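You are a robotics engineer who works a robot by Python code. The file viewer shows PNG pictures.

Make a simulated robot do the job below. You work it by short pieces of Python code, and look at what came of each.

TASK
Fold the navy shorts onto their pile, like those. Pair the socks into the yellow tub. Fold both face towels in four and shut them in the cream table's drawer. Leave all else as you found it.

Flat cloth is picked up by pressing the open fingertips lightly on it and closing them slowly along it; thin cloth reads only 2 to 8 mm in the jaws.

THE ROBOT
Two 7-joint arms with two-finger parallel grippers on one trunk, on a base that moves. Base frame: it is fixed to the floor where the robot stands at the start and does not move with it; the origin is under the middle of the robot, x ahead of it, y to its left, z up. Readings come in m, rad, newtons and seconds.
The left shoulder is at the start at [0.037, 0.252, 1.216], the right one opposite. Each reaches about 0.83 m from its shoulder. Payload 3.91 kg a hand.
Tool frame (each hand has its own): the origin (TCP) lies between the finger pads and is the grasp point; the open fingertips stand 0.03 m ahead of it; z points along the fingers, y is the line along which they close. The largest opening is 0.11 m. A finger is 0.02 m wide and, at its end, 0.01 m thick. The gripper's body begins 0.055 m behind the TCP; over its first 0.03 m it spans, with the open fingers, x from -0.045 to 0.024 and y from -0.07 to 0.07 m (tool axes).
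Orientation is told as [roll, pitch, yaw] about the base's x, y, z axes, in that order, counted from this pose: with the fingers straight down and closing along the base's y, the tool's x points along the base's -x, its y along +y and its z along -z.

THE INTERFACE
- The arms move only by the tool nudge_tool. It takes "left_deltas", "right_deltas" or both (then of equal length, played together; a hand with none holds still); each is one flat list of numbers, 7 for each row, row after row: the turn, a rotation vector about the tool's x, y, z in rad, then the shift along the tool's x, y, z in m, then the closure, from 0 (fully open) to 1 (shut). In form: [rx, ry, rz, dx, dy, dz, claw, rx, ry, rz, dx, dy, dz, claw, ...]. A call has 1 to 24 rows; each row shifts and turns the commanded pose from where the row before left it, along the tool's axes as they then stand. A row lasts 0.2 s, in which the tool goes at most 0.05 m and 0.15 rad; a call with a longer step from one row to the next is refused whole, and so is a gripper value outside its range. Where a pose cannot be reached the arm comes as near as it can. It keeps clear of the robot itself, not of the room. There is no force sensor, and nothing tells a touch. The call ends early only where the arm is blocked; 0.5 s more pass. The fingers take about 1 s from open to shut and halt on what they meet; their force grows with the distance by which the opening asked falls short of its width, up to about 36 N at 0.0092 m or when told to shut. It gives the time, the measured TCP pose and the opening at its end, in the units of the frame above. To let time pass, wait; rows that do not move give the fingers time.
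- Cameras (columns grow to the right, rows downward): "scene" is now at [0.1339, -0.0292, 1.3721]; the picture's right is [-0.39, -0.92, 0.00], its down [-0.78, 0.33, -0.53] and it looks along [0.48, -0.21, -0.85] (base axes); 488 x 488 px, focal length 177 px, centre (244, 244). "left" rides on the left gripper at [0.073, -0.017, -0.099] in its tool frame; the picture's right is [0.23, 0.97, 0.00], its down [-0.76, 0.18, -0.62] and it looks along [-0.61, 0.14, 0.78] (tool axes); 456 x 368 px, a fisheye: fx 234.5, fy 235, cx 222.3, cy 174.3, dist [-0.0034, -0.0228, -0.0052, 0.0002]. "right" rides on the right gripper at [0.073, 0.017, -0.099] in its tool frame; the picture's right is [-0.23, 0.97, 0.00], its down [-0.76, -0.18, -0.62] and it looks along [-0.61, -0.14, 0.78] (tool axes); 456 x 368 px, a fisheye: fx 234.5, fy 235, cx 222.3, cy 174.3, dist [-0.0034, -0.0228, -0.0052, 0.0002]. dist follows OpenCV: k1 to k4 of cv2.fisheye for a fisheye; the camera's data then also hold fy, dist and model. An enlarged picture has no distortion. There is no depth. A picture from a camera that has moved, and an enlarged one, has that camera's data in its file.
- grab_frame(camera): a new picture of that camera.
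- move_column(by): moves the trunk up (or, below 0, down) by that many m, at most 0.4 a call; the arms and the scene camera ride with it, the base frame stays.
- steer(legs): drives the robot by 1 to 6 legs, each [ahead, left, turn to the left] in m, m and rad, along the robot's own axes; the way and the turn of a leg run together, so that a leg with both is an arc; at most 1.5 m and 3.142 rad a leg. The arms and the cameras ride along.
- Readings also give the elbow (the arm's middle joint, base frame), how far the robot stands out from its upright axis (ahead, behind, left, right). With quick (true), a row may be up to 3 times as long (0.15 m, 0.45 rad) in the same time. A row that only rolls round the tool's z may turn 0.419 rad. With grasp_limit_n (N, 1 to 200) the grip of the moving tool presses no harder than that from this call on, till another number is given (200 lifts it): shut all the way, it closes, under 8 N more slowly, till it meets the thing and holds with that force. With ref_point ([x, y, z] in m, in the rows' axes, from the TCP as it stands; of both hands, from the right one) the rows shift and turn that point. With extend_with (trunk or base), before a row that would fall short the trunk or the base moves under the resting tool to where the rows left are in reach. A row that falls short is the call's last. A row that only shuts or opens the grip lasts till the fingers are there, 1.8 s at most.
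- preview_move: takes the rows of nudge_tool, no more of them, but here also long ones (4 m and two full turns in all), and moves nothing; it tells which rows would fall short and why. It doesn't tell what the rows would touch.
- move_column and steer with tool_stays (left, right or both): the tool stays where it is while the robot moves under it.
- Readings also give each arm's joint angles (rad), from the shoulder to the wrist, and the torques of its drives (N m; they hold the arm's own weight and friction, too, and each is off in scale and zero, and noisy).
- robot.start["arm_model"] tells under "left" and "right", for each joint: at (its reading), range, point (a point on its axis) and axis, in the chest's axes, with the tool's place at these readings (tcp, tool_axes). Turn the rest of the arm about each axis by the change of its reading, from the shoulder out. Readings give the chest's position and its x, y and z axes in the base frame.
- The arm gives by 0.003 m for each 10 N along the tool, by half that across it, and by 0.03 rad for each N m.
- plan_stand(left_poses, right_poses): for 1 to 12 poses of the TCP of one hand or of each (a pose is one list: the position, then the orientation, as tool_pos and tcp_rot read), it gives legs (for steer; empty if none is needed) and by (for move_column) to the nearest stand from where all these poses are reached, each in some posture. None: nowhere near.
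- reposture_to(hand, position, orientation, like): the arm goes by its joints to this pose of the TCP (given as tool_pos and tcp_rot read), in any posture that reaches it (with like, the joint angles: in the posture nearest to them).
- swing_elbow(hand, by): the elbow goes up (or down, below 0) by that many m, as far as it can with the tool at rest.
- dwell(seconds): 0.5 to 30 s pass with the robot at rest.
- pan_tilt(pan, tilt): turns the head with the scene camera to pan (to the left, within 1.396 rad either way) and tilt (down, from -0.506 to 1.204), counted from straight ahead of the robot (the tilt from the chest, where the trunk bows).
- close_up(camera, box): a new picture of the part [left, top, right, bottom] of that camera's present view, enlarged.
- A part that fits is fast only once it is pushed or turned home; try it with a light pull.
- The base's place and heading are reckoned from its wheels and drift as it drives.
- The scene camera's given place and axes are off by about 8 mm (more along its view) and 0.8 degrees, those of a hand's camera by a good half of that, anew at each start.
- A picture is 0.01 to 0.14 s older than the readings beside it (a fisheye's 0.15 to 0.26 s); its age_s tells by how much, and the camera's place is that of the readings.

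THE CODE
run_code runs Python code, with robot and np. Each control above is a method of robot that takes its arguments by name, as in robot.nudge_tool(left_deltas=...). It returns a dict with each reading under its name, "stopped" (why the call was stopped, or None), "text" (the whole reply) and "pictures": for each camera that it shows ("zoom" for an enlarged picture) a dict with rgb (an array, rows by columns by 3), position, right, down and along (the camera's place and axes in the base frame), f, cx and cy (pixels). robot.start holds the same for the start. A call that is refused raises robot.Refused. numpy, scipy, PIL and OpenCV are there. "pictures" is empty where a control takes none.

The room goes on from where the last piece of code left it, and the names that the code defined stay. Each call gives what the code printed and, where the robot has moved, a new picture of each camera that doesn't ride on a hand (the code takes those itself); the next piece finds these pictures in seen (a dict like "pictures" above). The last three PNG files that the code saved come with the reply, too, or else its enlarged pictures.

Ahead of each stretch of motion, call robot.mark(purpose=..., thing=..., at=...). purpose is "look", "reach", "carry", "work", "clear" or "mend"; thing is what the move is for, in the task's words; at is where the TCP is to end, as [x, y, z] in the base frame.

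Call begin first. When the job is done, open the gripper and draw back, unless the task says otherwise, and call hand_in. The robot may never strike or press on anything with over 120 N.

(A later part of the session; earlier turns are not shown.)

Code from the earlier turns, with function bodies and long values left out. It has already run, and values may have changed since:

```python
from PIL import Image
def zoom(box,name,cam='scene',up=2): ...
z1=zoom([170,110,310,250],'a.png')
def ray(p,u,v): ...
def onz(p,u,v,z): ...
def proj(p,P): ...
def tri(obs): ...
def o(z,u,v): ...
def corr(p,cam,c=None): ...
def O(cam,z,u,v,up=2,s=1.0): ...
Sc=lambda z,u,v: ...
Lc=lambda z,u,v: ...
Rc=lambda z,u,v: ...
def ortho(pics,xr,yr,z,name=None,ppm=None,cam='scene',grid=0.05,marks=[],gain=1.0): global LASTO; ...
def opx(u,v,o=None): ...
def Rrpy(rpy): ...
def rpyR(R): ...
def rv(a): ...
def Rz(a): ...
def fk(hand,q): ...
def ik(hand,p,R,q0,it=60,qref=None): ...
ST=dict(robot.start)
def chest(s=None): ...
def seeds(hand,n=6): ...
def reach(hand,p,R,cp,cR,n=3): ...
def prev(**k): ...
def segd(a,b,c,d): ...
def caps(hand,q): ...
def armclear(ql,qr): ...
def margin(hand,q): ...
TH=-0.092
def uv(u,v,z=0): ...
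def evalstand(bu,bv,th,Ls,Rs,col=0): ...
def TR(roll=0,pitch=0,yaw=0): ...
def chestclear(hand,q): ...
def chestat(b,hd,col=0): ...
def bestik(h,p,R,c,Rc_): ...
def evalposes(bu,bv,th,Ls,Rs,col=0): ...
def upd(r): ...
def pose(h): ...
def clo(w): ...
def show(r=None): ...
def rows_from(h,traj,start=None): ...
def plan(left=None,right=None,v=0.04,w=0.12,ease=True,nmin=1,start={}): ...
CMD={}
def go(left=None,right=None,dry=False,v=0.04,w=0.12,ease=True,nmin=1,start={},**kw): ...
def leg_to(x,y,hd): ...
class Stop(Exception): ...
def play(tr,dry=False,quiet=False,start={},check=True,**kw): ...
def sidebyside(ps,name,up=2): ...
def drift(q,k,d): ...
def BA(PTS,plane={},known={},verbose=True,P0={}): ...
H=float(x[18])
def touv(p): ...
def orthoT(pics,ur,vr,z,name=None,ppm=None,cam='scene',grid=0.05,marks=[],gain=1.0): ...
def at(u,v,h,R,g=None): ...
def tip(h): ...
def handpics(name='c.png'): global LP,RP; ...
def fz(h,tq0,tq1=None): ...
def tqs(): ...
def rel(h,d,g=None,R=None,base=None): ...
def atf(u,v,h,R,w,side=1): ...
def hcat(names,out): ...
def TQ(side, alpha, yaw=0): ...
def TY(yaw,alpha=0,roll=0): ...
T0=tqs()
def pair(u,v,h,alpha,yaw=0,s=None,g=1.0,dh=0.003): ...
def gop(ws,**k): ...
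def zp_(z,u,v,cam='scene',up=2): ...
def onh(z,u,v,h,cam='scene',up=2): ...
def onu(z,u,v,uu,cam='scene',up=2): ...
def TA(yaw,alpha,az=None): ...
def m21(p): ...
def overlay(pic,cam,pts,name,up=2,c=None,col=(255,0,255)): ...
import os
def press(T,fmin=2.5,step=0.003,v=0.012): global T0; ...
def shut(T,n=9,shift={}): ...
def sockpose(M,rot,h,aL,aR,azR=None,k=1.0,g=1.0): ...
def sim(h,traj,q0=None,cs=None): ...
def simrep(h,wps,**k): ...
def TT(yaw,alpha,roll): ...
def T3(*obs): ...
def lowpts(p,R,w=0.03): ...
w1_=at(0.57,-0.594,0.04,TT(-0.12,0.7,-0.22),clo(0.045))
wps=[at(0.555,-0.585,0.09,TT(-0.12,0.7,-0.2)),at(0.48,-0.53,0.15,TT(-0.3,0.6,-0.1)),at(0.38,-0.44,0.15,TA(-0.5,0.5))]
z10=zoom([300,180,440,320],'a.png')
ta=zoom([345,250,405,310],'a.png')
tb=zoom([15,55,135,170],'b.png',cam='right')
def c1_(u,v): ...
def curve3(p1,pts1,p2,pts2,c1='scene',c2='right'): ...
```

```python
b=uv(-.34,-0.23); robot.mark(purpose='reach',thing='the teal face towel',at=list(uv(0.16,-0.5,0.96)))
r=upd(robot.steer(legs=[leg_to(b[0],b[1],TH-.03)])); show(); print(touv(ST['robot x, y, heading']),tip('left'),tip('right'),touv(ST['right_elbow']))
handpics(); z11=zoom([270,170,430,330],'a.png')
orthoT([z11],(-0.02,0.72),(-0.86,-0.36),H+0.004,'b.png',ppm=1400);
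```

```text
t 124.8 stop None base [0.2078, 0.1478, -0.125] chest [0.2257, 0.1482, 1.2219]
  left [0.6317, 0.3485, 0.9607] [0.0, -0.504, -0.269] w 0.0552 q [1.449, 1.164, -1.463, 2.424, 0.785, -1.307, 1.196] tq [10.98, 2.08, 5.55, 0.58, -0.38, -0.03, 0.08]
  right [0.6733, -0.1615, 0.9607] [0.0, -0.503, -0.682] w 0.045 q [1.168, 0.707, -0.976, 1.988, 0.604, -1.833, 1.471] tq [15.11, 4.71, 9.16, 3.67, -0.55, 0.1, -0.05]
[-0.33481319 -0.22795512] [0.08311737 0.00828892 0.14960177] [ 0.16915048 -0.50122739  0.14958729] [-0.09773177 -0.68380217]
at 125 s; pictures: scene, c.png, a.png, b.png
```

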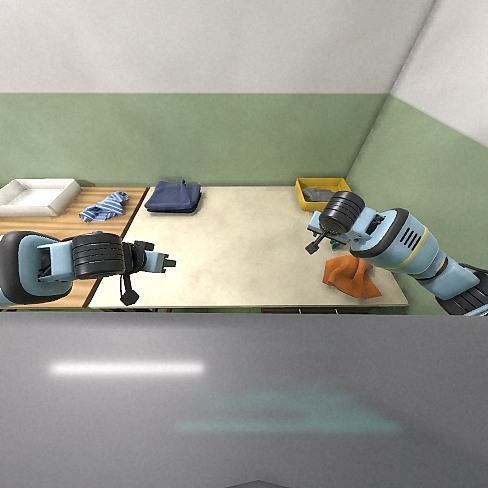

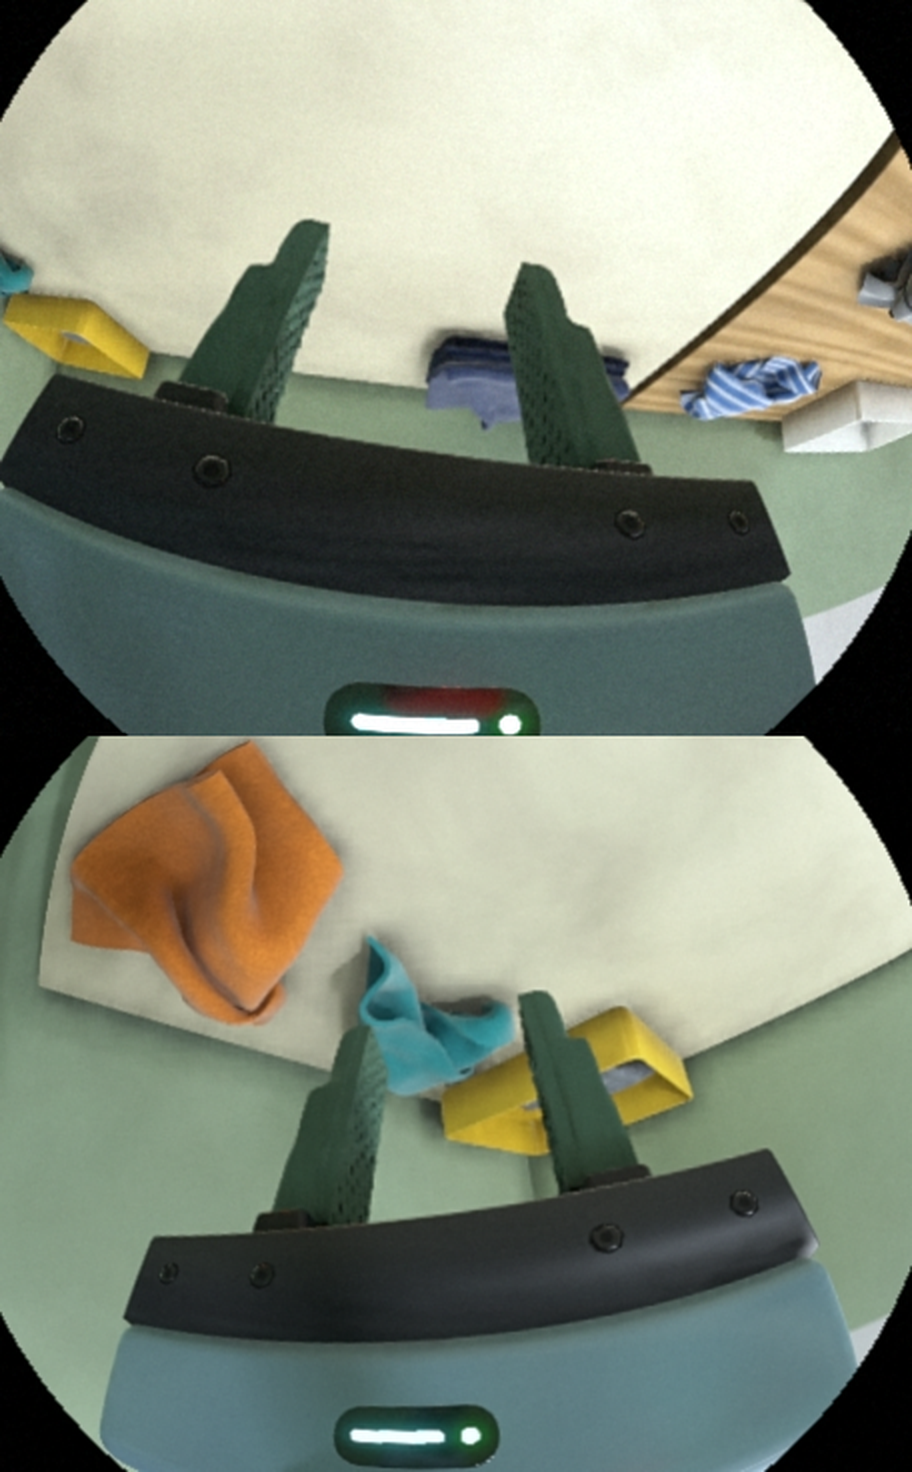

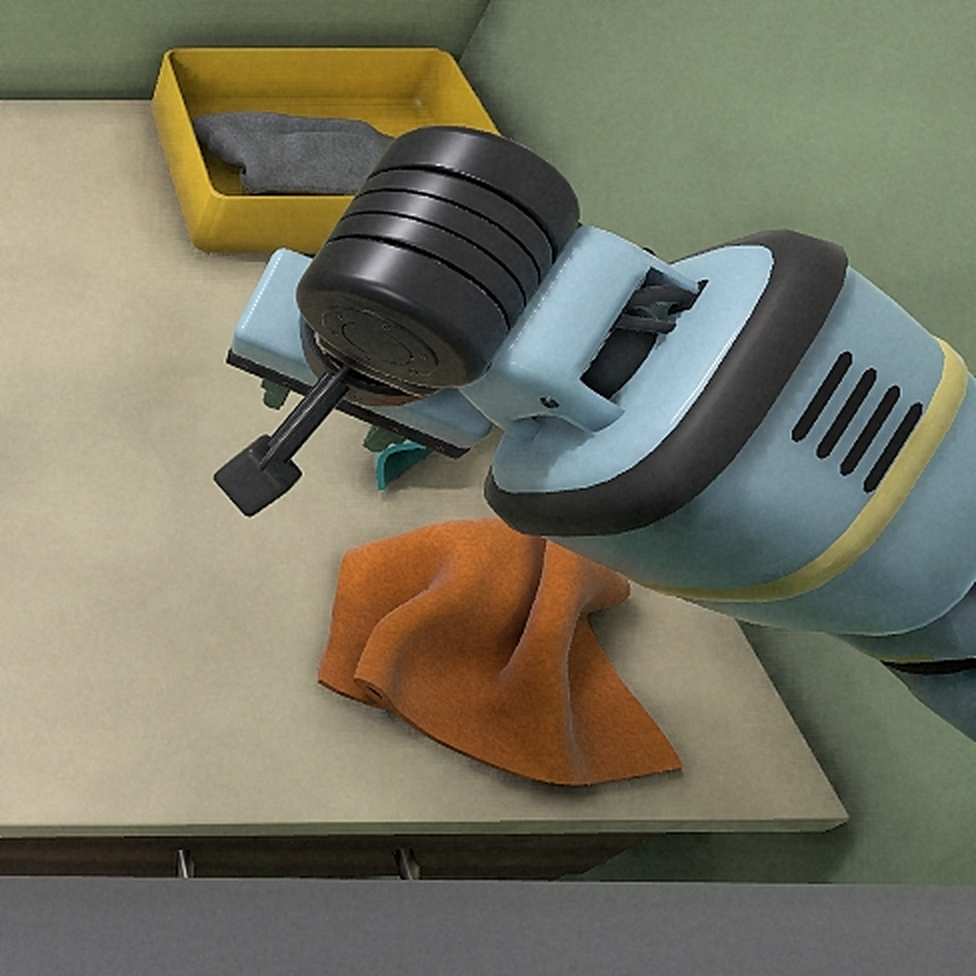

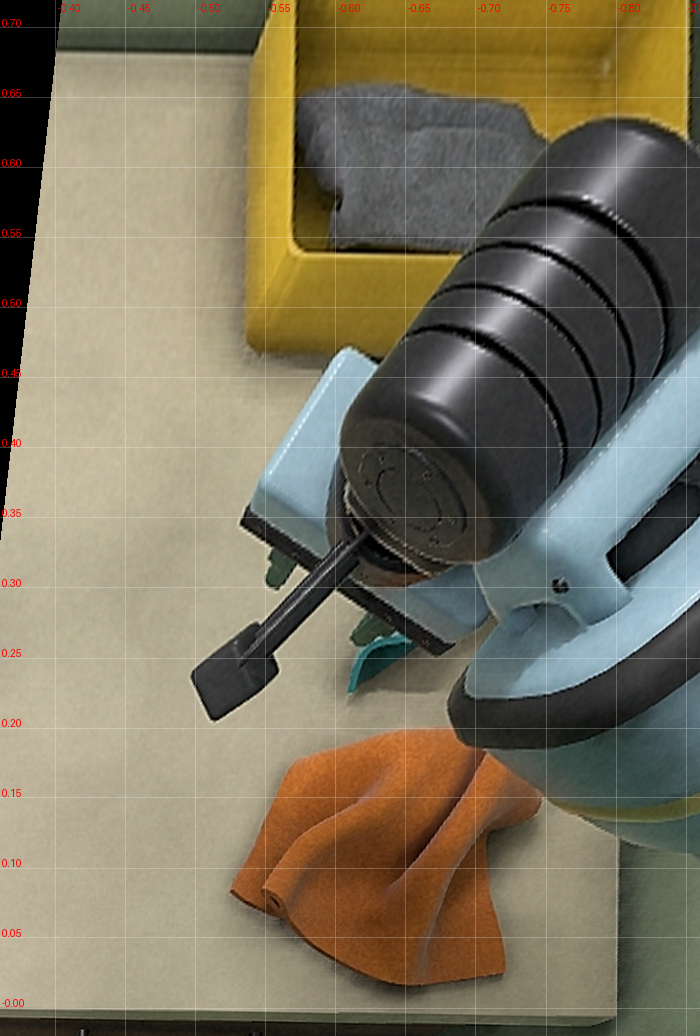

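```python
oa=zoom([315,250,390,310],'a.png')
ob=zoom([25,0,180,150],'b.png',cam='right')
oc=zoom([318,268,348,292],'c.png')
```

```text
at 125 s; pictures: a.png, b.png, c.png
```

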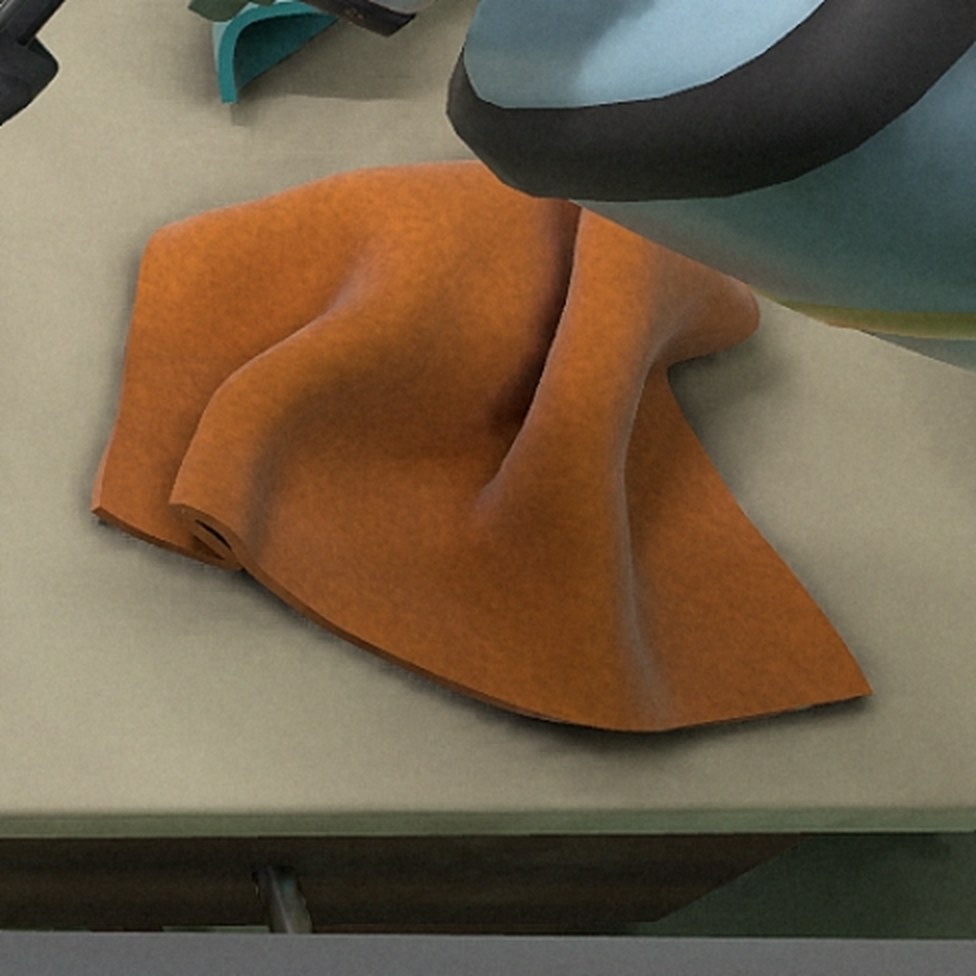

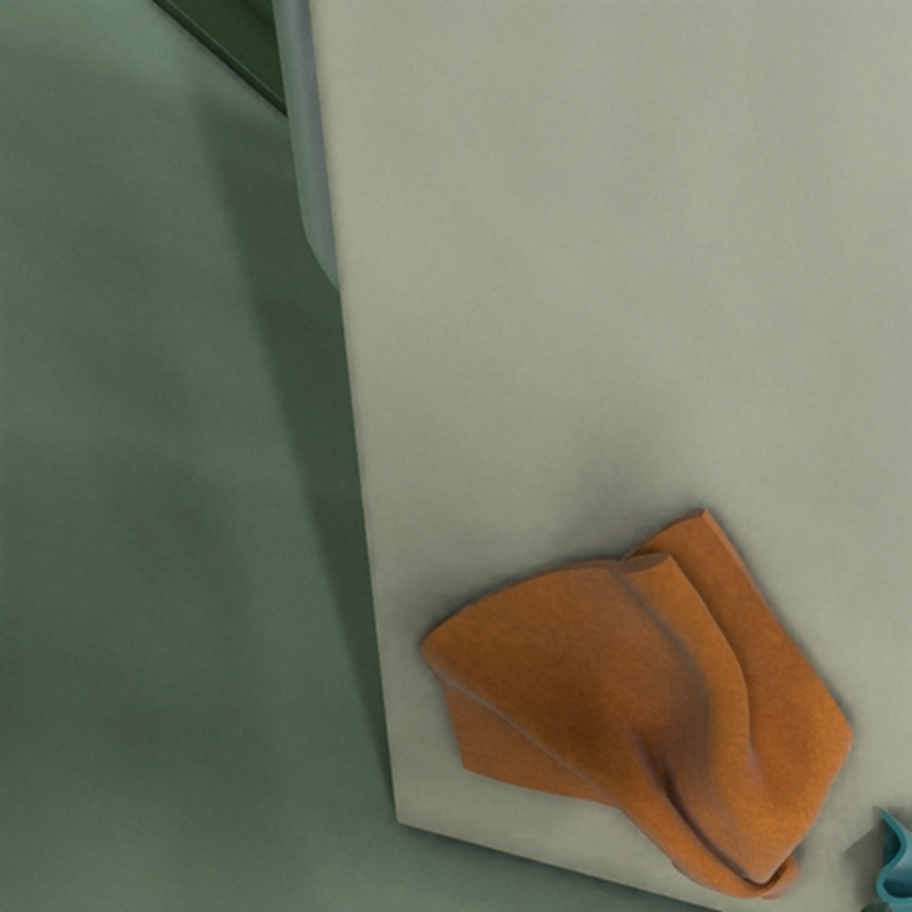

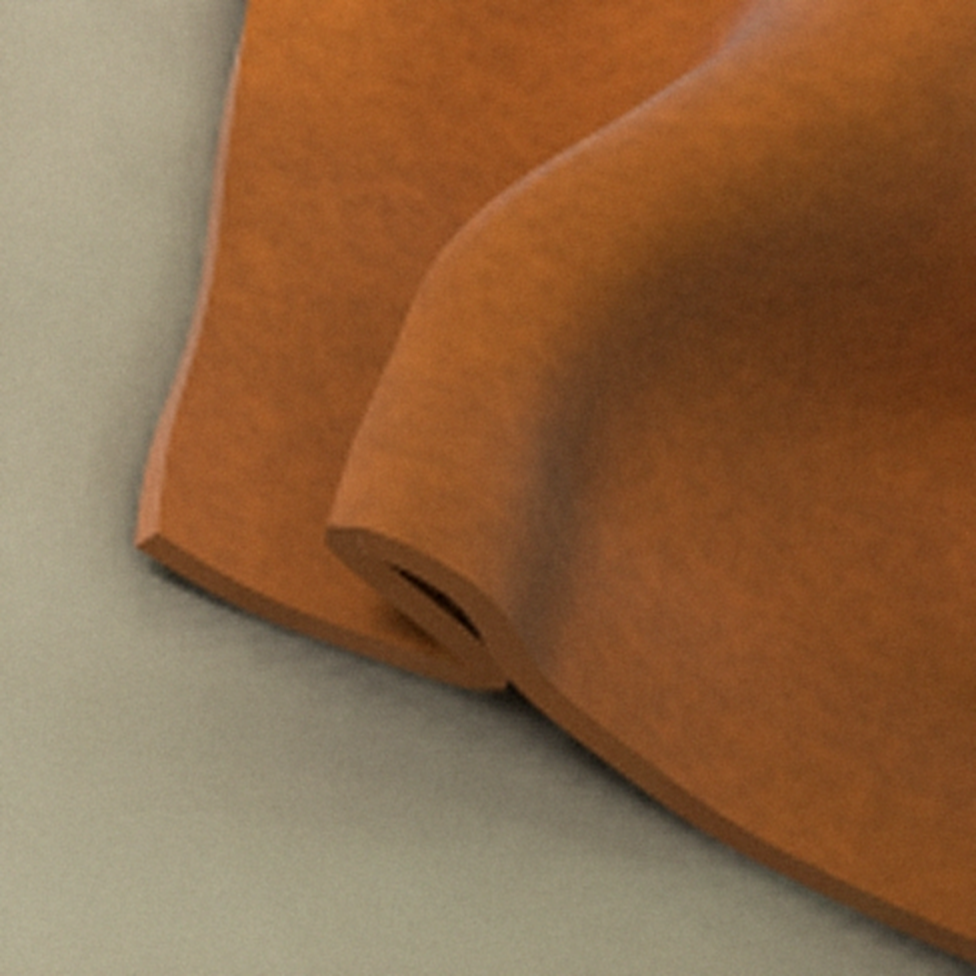

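```python
print('P',T3(zp_(oa,95,510),zp_(ob,705,512,'right')),'Q',T3(zp_(oa,871,692),zp_(ob,463,768,'right')),'pleat',T3(zp_(oa,172,502),zp_(ob,668,555,'right')))
print('edge',onh(oa,760,716,0.006),onh(oa,660,730,0.012),'side',onh(oa,760,545,0.005),onh(oa,680,410,0.005),'table corner',onh(z11,848,820,0),onh(ob,397,821,0,'right'))
def simrep(h,wps,**k):
    tr=plan(**{h:wps})[h]; o_=sim(h,tr,**k); E=np.array([a[2] for a in o_]); c,Rc_=k.get('cs') or chest(); wc=[]
    for q,_,_ in o_:
        t,R,pts,_=fk(h,q); f=lambda p_:touv(c+Rc_@p_)[1]
        wc.append([f(pts[3])-0.068,f(pts[3]*.42+pts[5]*.58)-0.07,f(pts[5])-0.05,min(f(t+R@np.array(a)) for a in([.09,0,-.1],[-.06,0,-.1],[0,.07,-.06],[0,-.07,-.06]))])
    print(h,'max err',round(max(a[1] for a in o_),4),'min margin',round(min(margin(h,a[0]) for a in o_),2),'wall room (elbow, forearm, wrist, hand)',(np.min(wc,0)+0.805).round(3),'elbow end',E[-1].round(3),o_[-1][0].round(2)); return o_
Qp=np.array([0.04,-0.703])
for al in(0.0,0.2,0.35):
    simrep('right',[at(0.09,-0.64,0.08,TA(-1.2,al+.1,-0.6)),at(*Qp,0.0,TA(-1.43,al))])
simrep('left',[at(0.08,-0.3,0.1,TA(-1.2,.7)),at(0.083,-0.535,0.0,TA(-1.4,.75))]);
```

```text
P (array([ 0.081, -0.524,  0.007]), array([0.0002, 0.0002])) Q (array([ 0.023, -0.717,  0.009]), array([0., 0.])) pleat (array([ 0.075, -0.537,  0.024]), array([0.0008, 0.0008]))
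edge [ 0.0185 -0.6861  0.006 ] [ 0.0131 -0.6531  0.012 ] side [ 0.0679 -0.7101  0.005 ] [ 0.1106 -0.7066  0.005 ] table corner [-0.006  -0.8025  0.    ] [-0.0066 -0.8058  0.    ]
right max err 0.0 min margin 0.17 wall room (elbow, forearm, wrist, hand) [-0.039  0.001  0.052  0.043] elbow end [-0.252 -0.776  0.29 ] [ 0.57  1.14 -0.57  1.72  1.11 -1.39  1.77]
right max err 0.0 min margin 0.18 wall room (elbow, forearm, wrist, hand) [-0.037  0.028  0.095  0.069] elbow end [-0.244 -0.773  0.287] [ 0.62  1.13 -0.68  1.81  0.89 -1.45  1.93]
right max err 0.0 min margin 0.19 wall room (elbow, forearm, wrist, hand) [-0.038  0.048  0.127  0.09 ] elbow end [-0.237 -0.767  0.278] [ 0.66  1.09 -0.76  1.86  0.71 -1.54  2.03]
left max err 0.0 min margin 0.09 wall room (elbow, forearm, wrist, hand) [0.626 0.464 0.368 0.314] elbow end [-0.032 -0.111  0.266] [ 1.32 -0.3  -1.75  0.9   1.22 -0.51 -0.1 ]
at 125 s; pictures: none, as the robot has not moved
```

```python
b=uv(-.335,-0.12); robot.mark(purpose='reach',thing='the orange face towel',at=list(uv(0.16,-0.39,0.96)))
r=upd(robot.steer(legs=[leg_to(b[0],b[1],TH-.02)])); show(); print(touv(ST['robot x, y, heading']),tip('left'),tip('right'),touv(ST['right_elbow']))
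handpics(); oa=zoom([335,245,425,320],'a.png')
print('P',proj(corr(oa,'scene'),uv(0.081,-0.524,H+0.007))*2)
orthoT([oa],(-0.02,0.28),(-0.8,-0.45),H+0.006,'b.png',ppm=2800,grid=0.025);
```

```text
t 126.8 stop None base [0.2188, 0.2582, -0.111] chest [0.2351, 0.2555, 1.222]
  left [0.6384, 0.4617, 0.9604] [0.0, -0.504, -0.253] w 0.0552 q [1.449, 1.164, -1.463, 2.424, 0.785, -1.307, 1.196] tq [10.93, 1.96, 5.47, 0.79, -0.38, 0.04, 0.07]
  right [0.6872, -0.0475, 0.9609] [0.0, -0.503, -0.667] w 0.045 q [1.168, 0.707, -0.976, 1.988, 0.604, -1.833, 1.471] tq [14.44, 4.97, 8.99, 3.74, -0.53, 0.07, -0.01]
[-0.33400219 -0.11701143] [0.07942831 0.12185423 0.14930177] [ 0.17263782 -0.38625135  0.14978729] [-0.09191436 -0.57269786]
P [198.48919306 489.57532405]
at 127 s; pictures: scene, c.png, a.png, b.png
```

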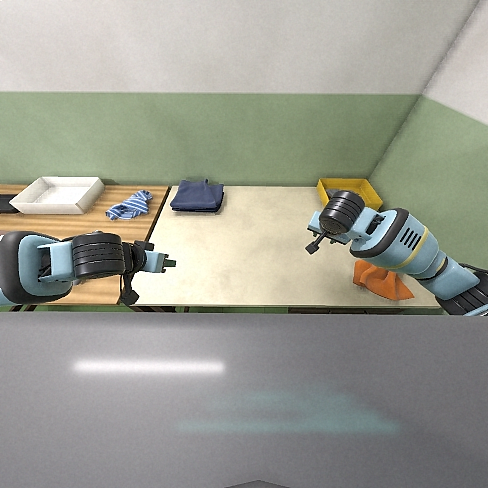

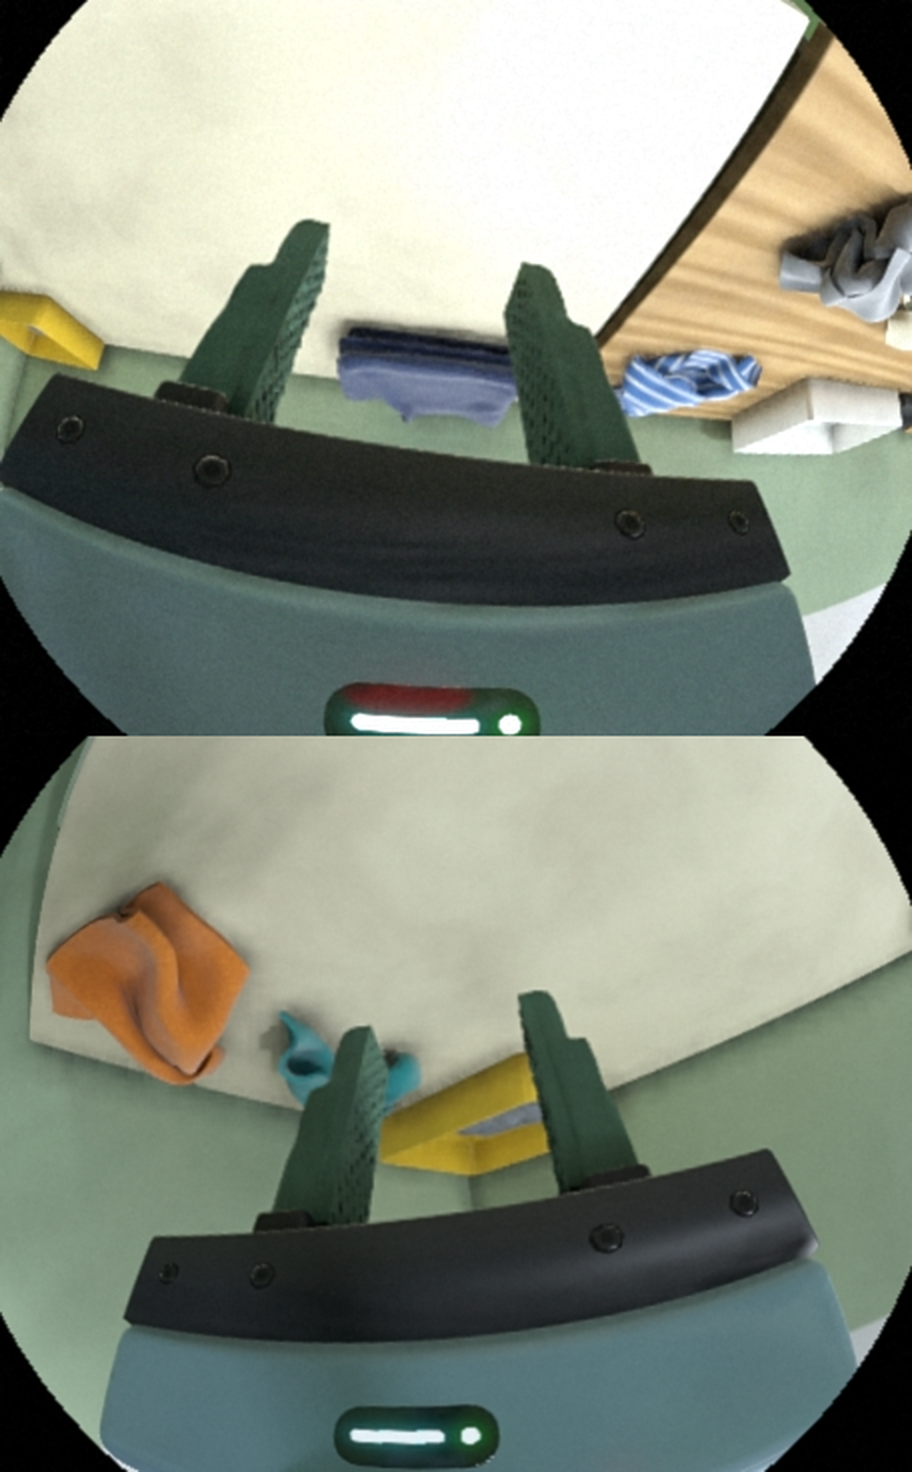

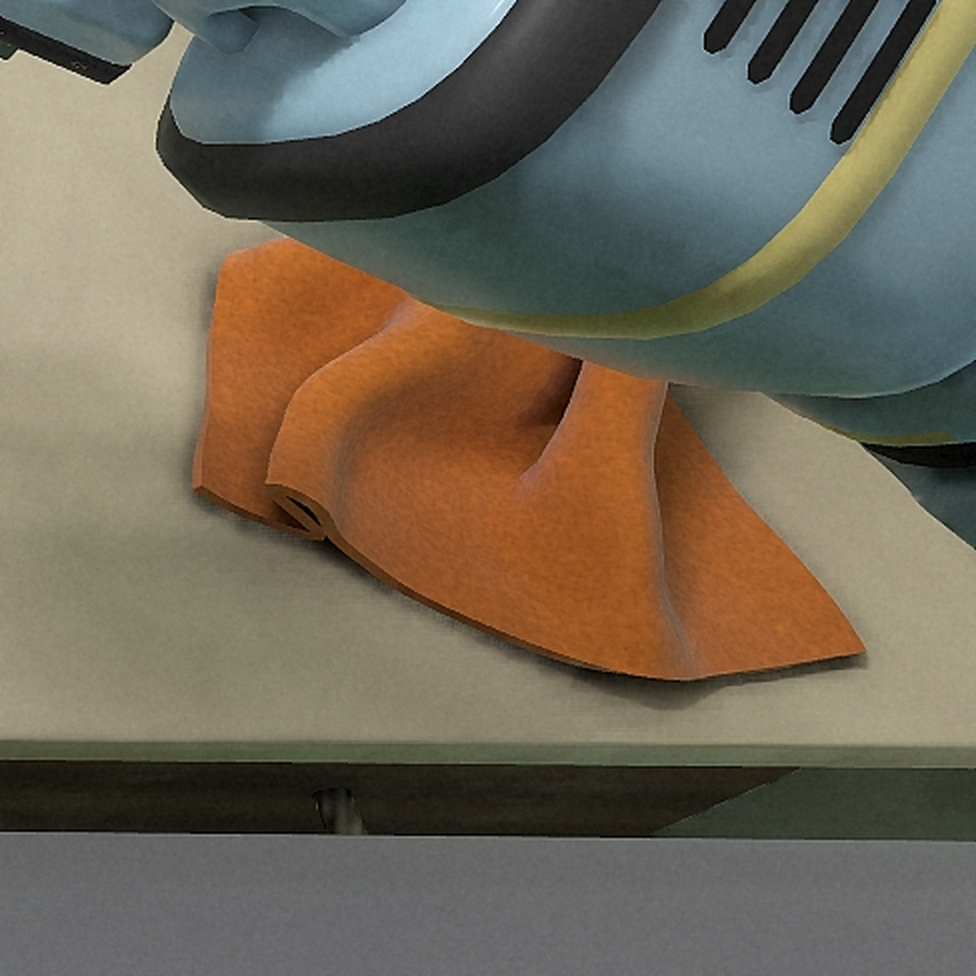

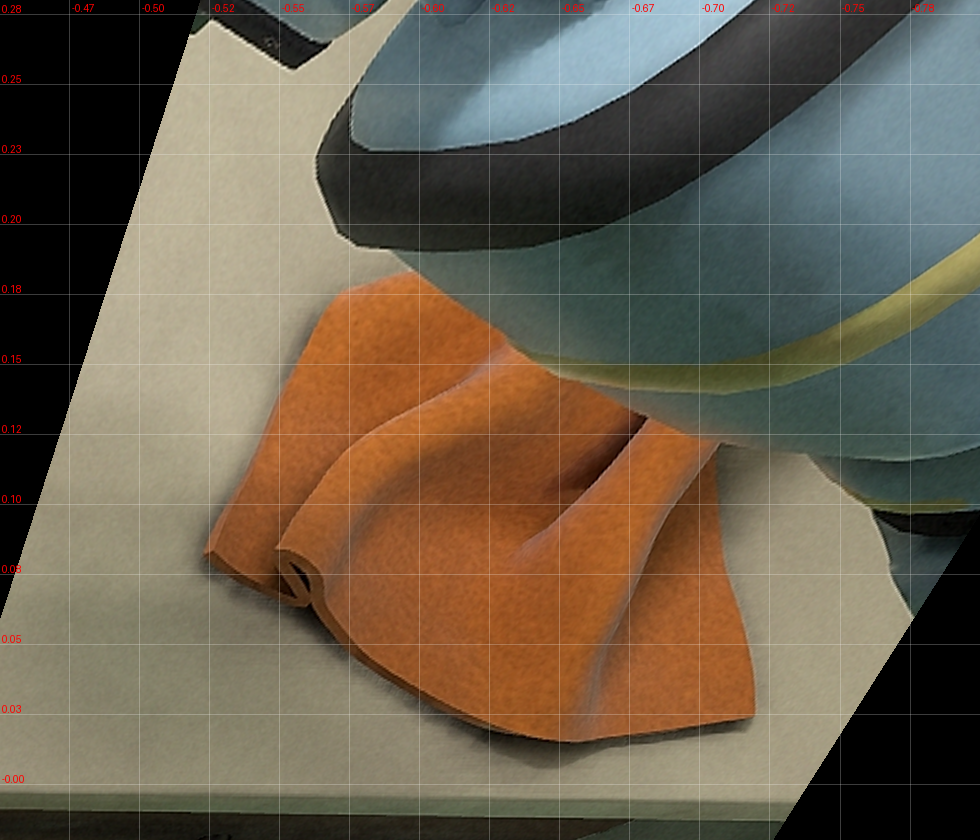

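```python
RO=TA(-0.47,0.15); wO=0.052; yv=np.array([np.sin(0.47),np.cos(0.47)])
F1=np.array([0.092,-0.5405]); C0=F1-yv*wO/2
ws=[at(0.11,-0.53,0.08,TA(-0.48,0.25),clo(wO)),at(*C0,0.034,RO,clo(wO))]
simrep('right',ws+[at(*C0,0.0,RO),at(0.1,-0.3,0,TA(-0.1,.15)),at(0.11,-0.06,0,TA(0.1,.15))])
robot.mark(purpose='reach',thing='the orange face towel',at=list(at(*C0,0.003,RO)[0]))
go(right=ws); zz=zoom([110,40,340,220],'t.png',cam='right')
p,R,_=at(*C0,0.003,RO)
overlay(zz,'right',[p+R@np.array([a,s*(wO/2+t_),0.028]) for s in(1,-1) for a in(-.01,.01) for t_ in(0,.01)],'a.png'); os.remove('t.png')
```

```text
right max err 0.0 min margin 0.21 wall room (elbow, forearm, wrist, hand) [0.062 0.133 0.206 0.185] elbow end [-0.055 -0.342  0.21 ] [ 1.11 -0.02 -1.25  1.37  0.63 -1.6   1.09]
right err mm [ 0.3 -0.1 -0.7] rot 0.002 w 0.0518
at 129 s; pictures: scene, a.png
```

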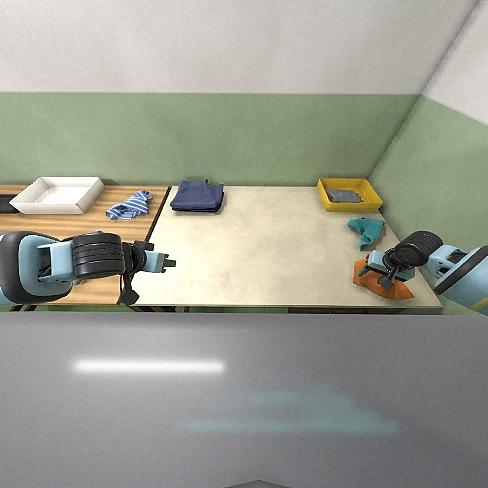

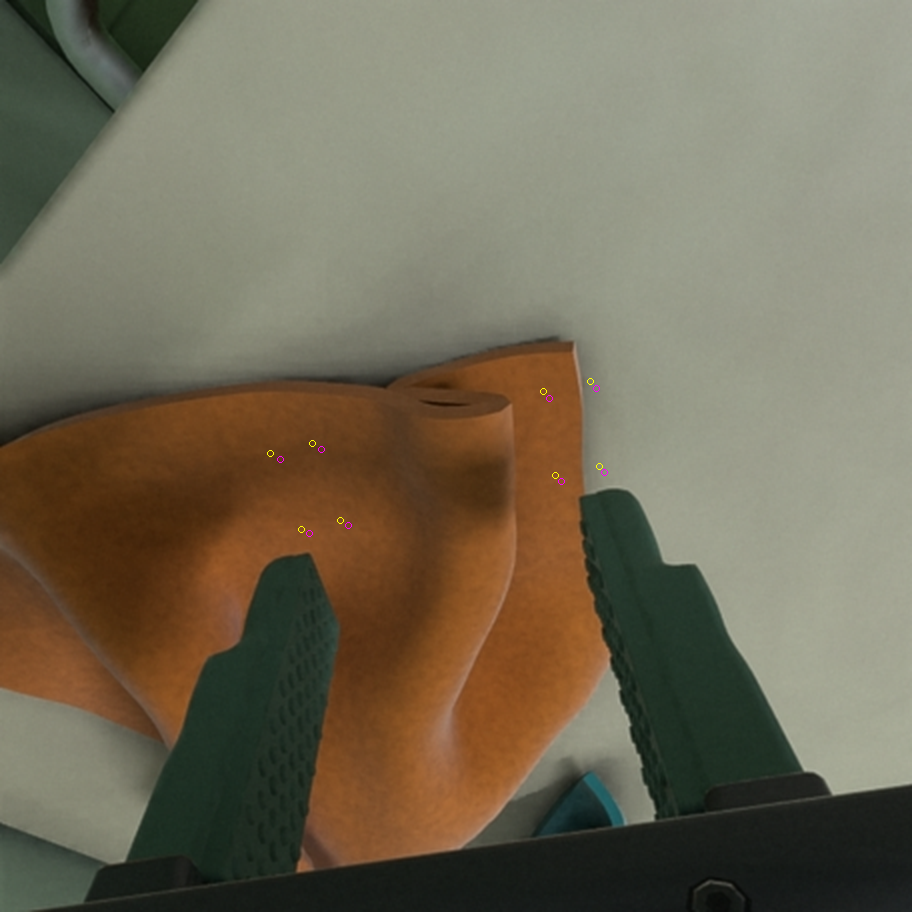

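```python
C0=C0-yv*0.005
T=press({'right':[*C0,0.0,RO]})
hO=T['right'][2]; C1=C0+yv*0.022
robot.mark(purpose='work',thing='the orange face towel',at=list(at(*C1,hO,RO)[0]))
go(right=[at(*C1,hO,RO,clo(wO+0.044))],nmin=6,ease=False,start={'right':CMD['right']}); print(fz('right',T0['right']).round(1))
zz=zoom([70,20,370,240],'a.png',cam='right')
```

```text
right h 0.0 lag 0.0 F [ 0.7  0.5 -1. ]
right h -0.003 lag 0.0012 F [-0.6  0.3  3.6]
right err mm [-0.  -0.3  1.3] rot 0.004 w 0.0955
[-0.6 -1.8  2.5]
at 132 s; pictures: scene, a.png
```

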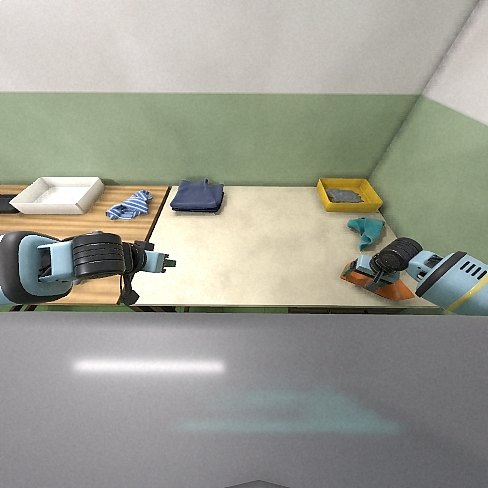

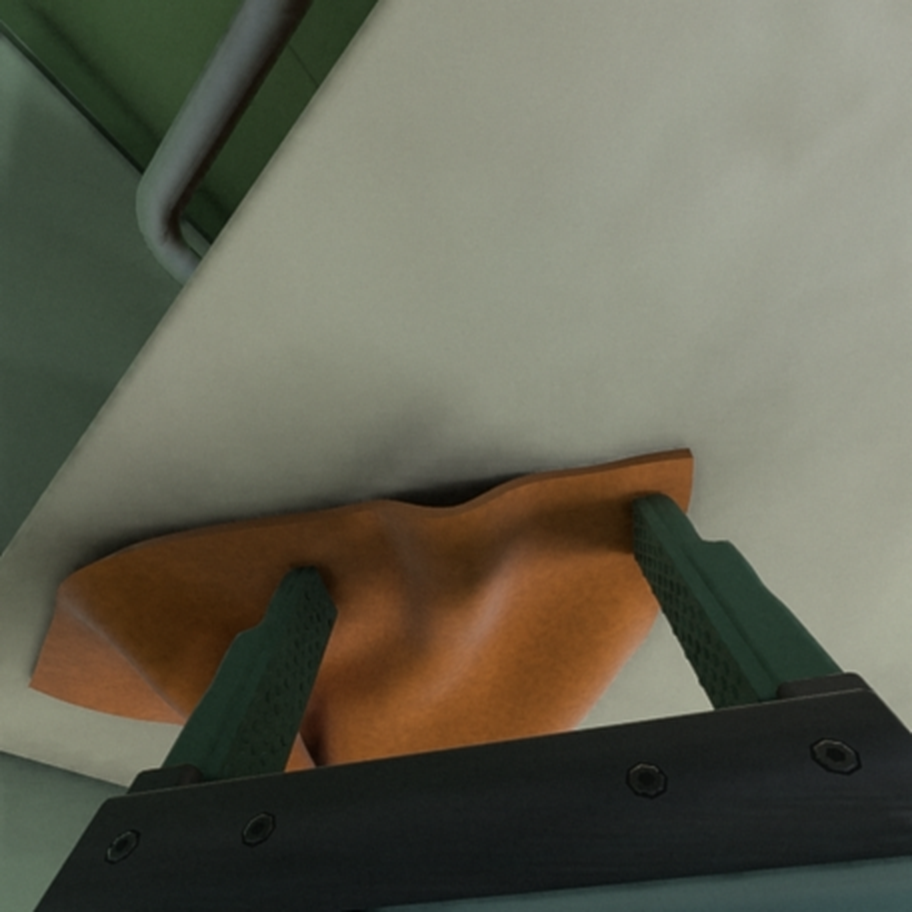

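```python
ws=[at(0.112,-0.44,hO,TA(-0.33,0.15),clo(0.1)),at(0.125,-0.25,hO+0.0003,TA(-0.08,0.15)),at(0.125,-0.065,hO+0.0006,TA(0.0,0.15))]
robot.mark(purpose='carry',thing='the orange face towel',at=list(ws[-1][0]))
go(right=ws,v=0.035,start={'right':CMD['right']}); print(fz('right',T0['right']).round(1)); handpics()
oa=zoom([200,210,320,310],'a.png'); zt_=zoom([310,170,400,255],'b.png')
```

```text
right err mm [0.7 0.5 3.8] rot 0.006 w 0.1001
[  7.4 -14.  -12.1]
at 136 s; pictures: scene, c.png, a.png, b.png
```

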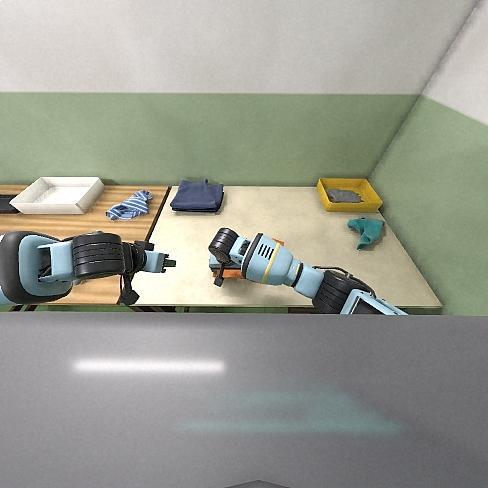

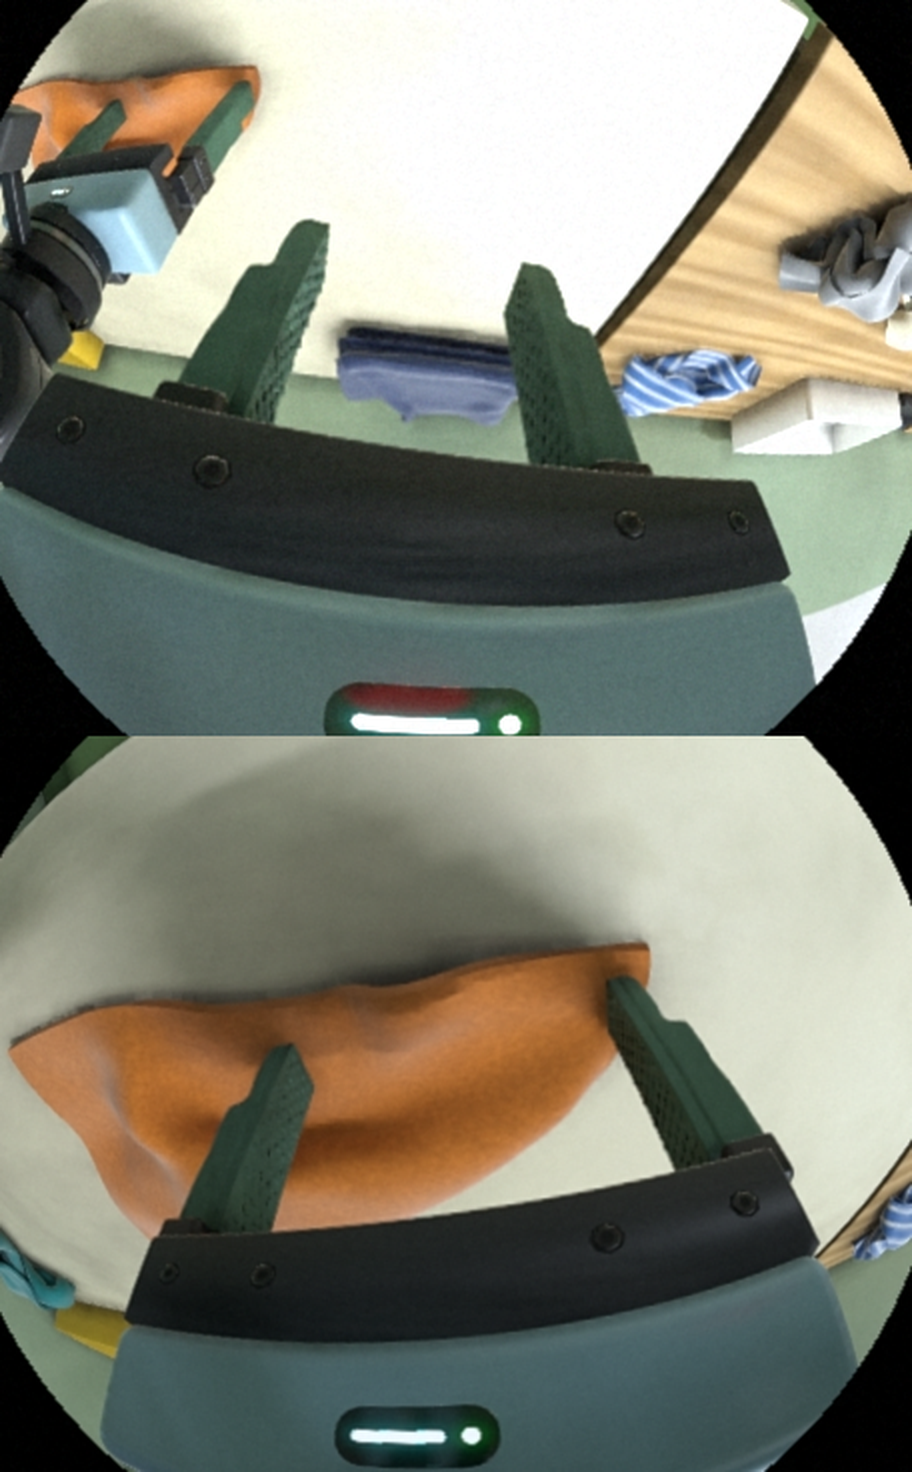

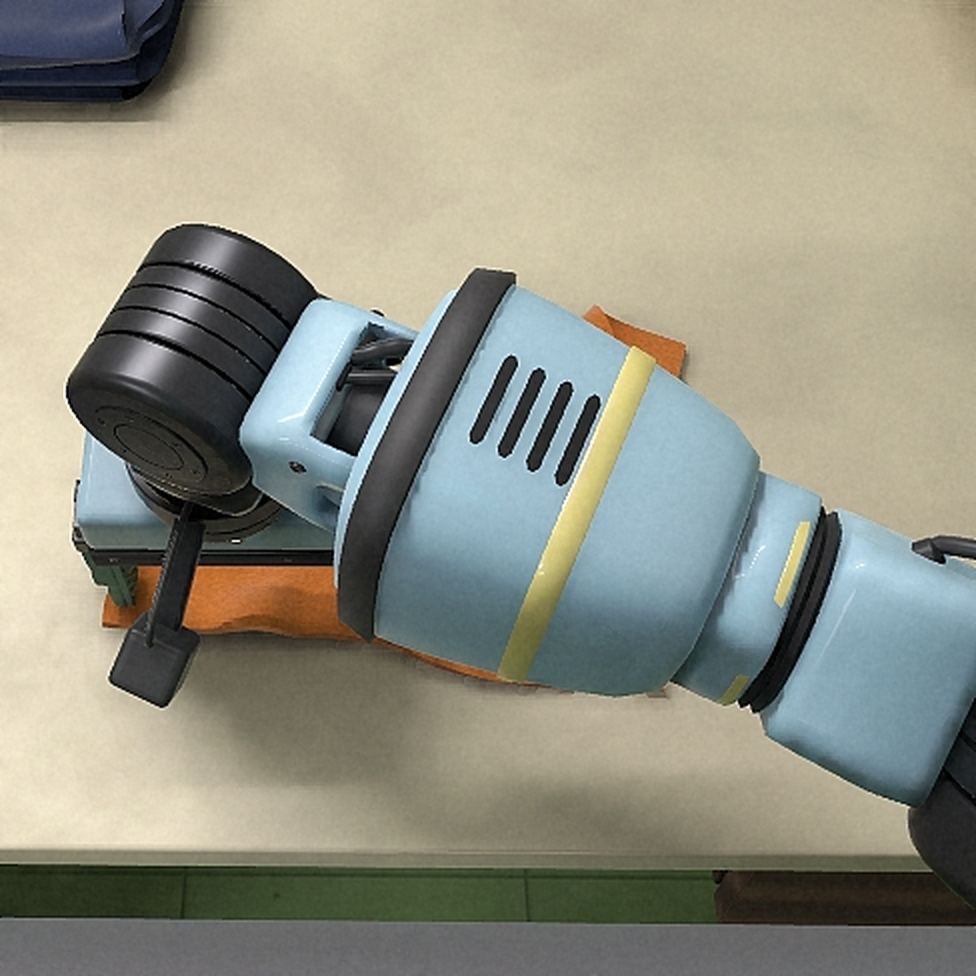

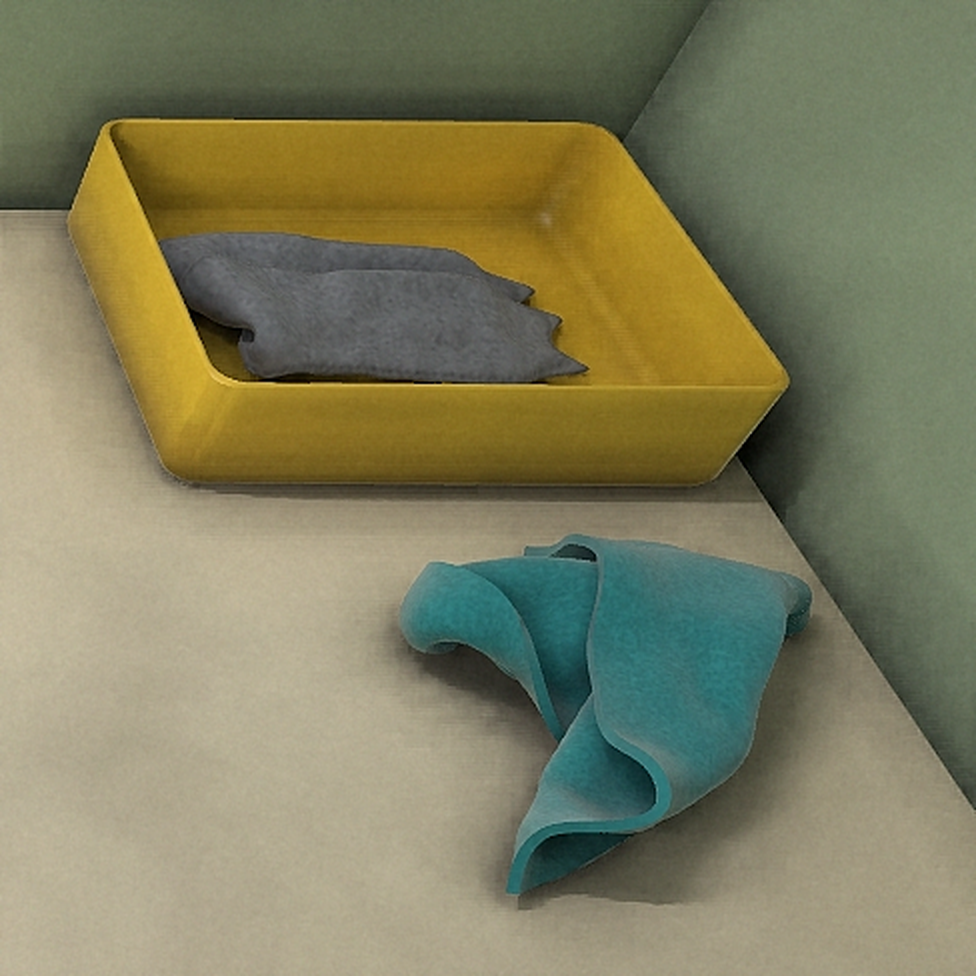

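```python
print('P',onh(oa,102,627,0.005),onh(RP,649,945-736,0.005,'right'),onh(LP,256,67,0.001,'left'),'Q',onh(RP,10,1048-736,0.007,'right'))
orthoT([('right',RP)],(0.02,0.32),(-0.33,0.05),H+0.006,'a.png',ppm=2400,grid=0.025)
RLo=TA(-1.62,0.15); RRo=TA(1.45,0.15); wP=0.048
Lw=[at(0.09,0.10,0.12,TA(-0.55,0.4),clo(wP)),at(0.11,0.06,0.08,TA(-1.1,0.25),clo(wP)),at(0.125,-0.01,0.04,RLo,clo(wP))]
Rw=[at(0.125,-0.075,0.035,TA(0.1,0.15),clo(0.09)),at(0.11,-0.17,0.06,TA(0.7,0.15),clo(0.06)),at(0.10,-0.245,0.04,RRo,clo(wP))]
go(Lw,Rw,w=0.14,dry=True,start={'right':CMD['right']}); simrep('right',Rw);
```

```text
P [ 0.1076 -0.0025  0.005 ] [0.1072 0.0002 0.005 ] [0.103  0.0013 0.001 ] Q [ 0.0746 -0.2533  0.007 ]
14 rows: every row is in reach
right max err 0.0 min margin 0.34 wall room (elbow, forearm, wrist, hand) [0.198 0.348 0.477 0.452] elbow end [-0.068 -0.539  0.265] [ 1.23  0.6  -1.28  1.79  1.1  -1.46 -0.36]
at 136 s; pictures: scene, a.png
```

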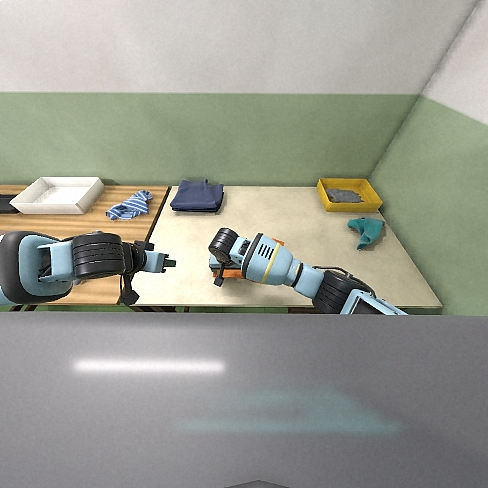

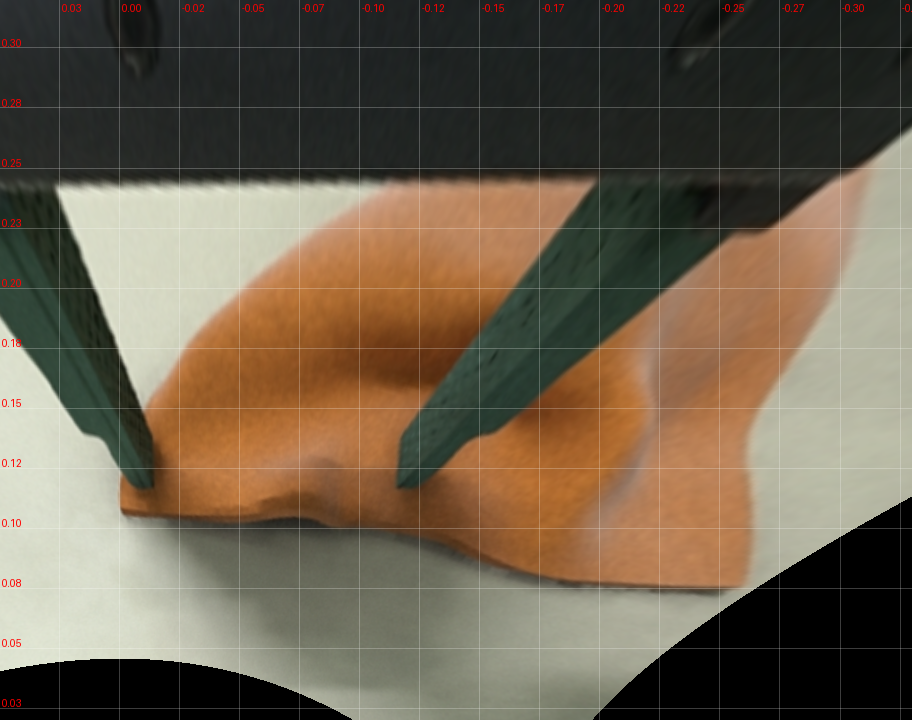

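```python
wP=0.046; RLo=TA(-1.62,0.1); RRo=TA(1.55,0.1); gP=np.array([0.121,-0.02]); gQ=np.array([0.090,-0.241])
Lw=[at(0.09,0.10,0.12,TA(-0.55,0.4),clo(wP)),at(0.11,0.05,0.08,TA(-1.1,0.25),clo(wP)),at(*gP,0.025,RLo,clo(wP))]
Rw=[at(0.125,-0.075,0.035,TA(0.1,0.15),clo(0.09)),at(0.11,-0.17,0.06,TA(0.75,0.15),clo(0.06)),at(*gQ,0.025,RRo,clo(wP))]
robot.mark(purpose='reach',thing='the orange face towel',at=list(Rw[-1][0]))
go(Lw,Rw,w=0.14,start={'right':CMD['right']})
def foot(h,T_,name,w,box=[110,40,340,220]):
    zz=zoom(box,'t.png',cam=h); os.remove('t.png'); p,R,_=at(*T_)
    overlay(zz,h,[p+R@np.array([a,s*(w/2+t_),0.028]) for s in(1,-1) for a in(-.01,.01) for t_ in(0,.01)],name); return zz
foot('left',[*gP,0.001,RLo],'a.png',wP); foot('right',[*gQ,0.004,RRo],'b.png',wP); oa=zoom([200,210,320,310],'c.png')
```

```text
left err mm [ 0.8  0.2 -0.5] rot 0.004 w 0.0456
right err mm [ 0.2 -0.1  0.3] rot 0.005 w 0.0462
at 140 s; pictures: scene, a.png, b.png, c.png
```

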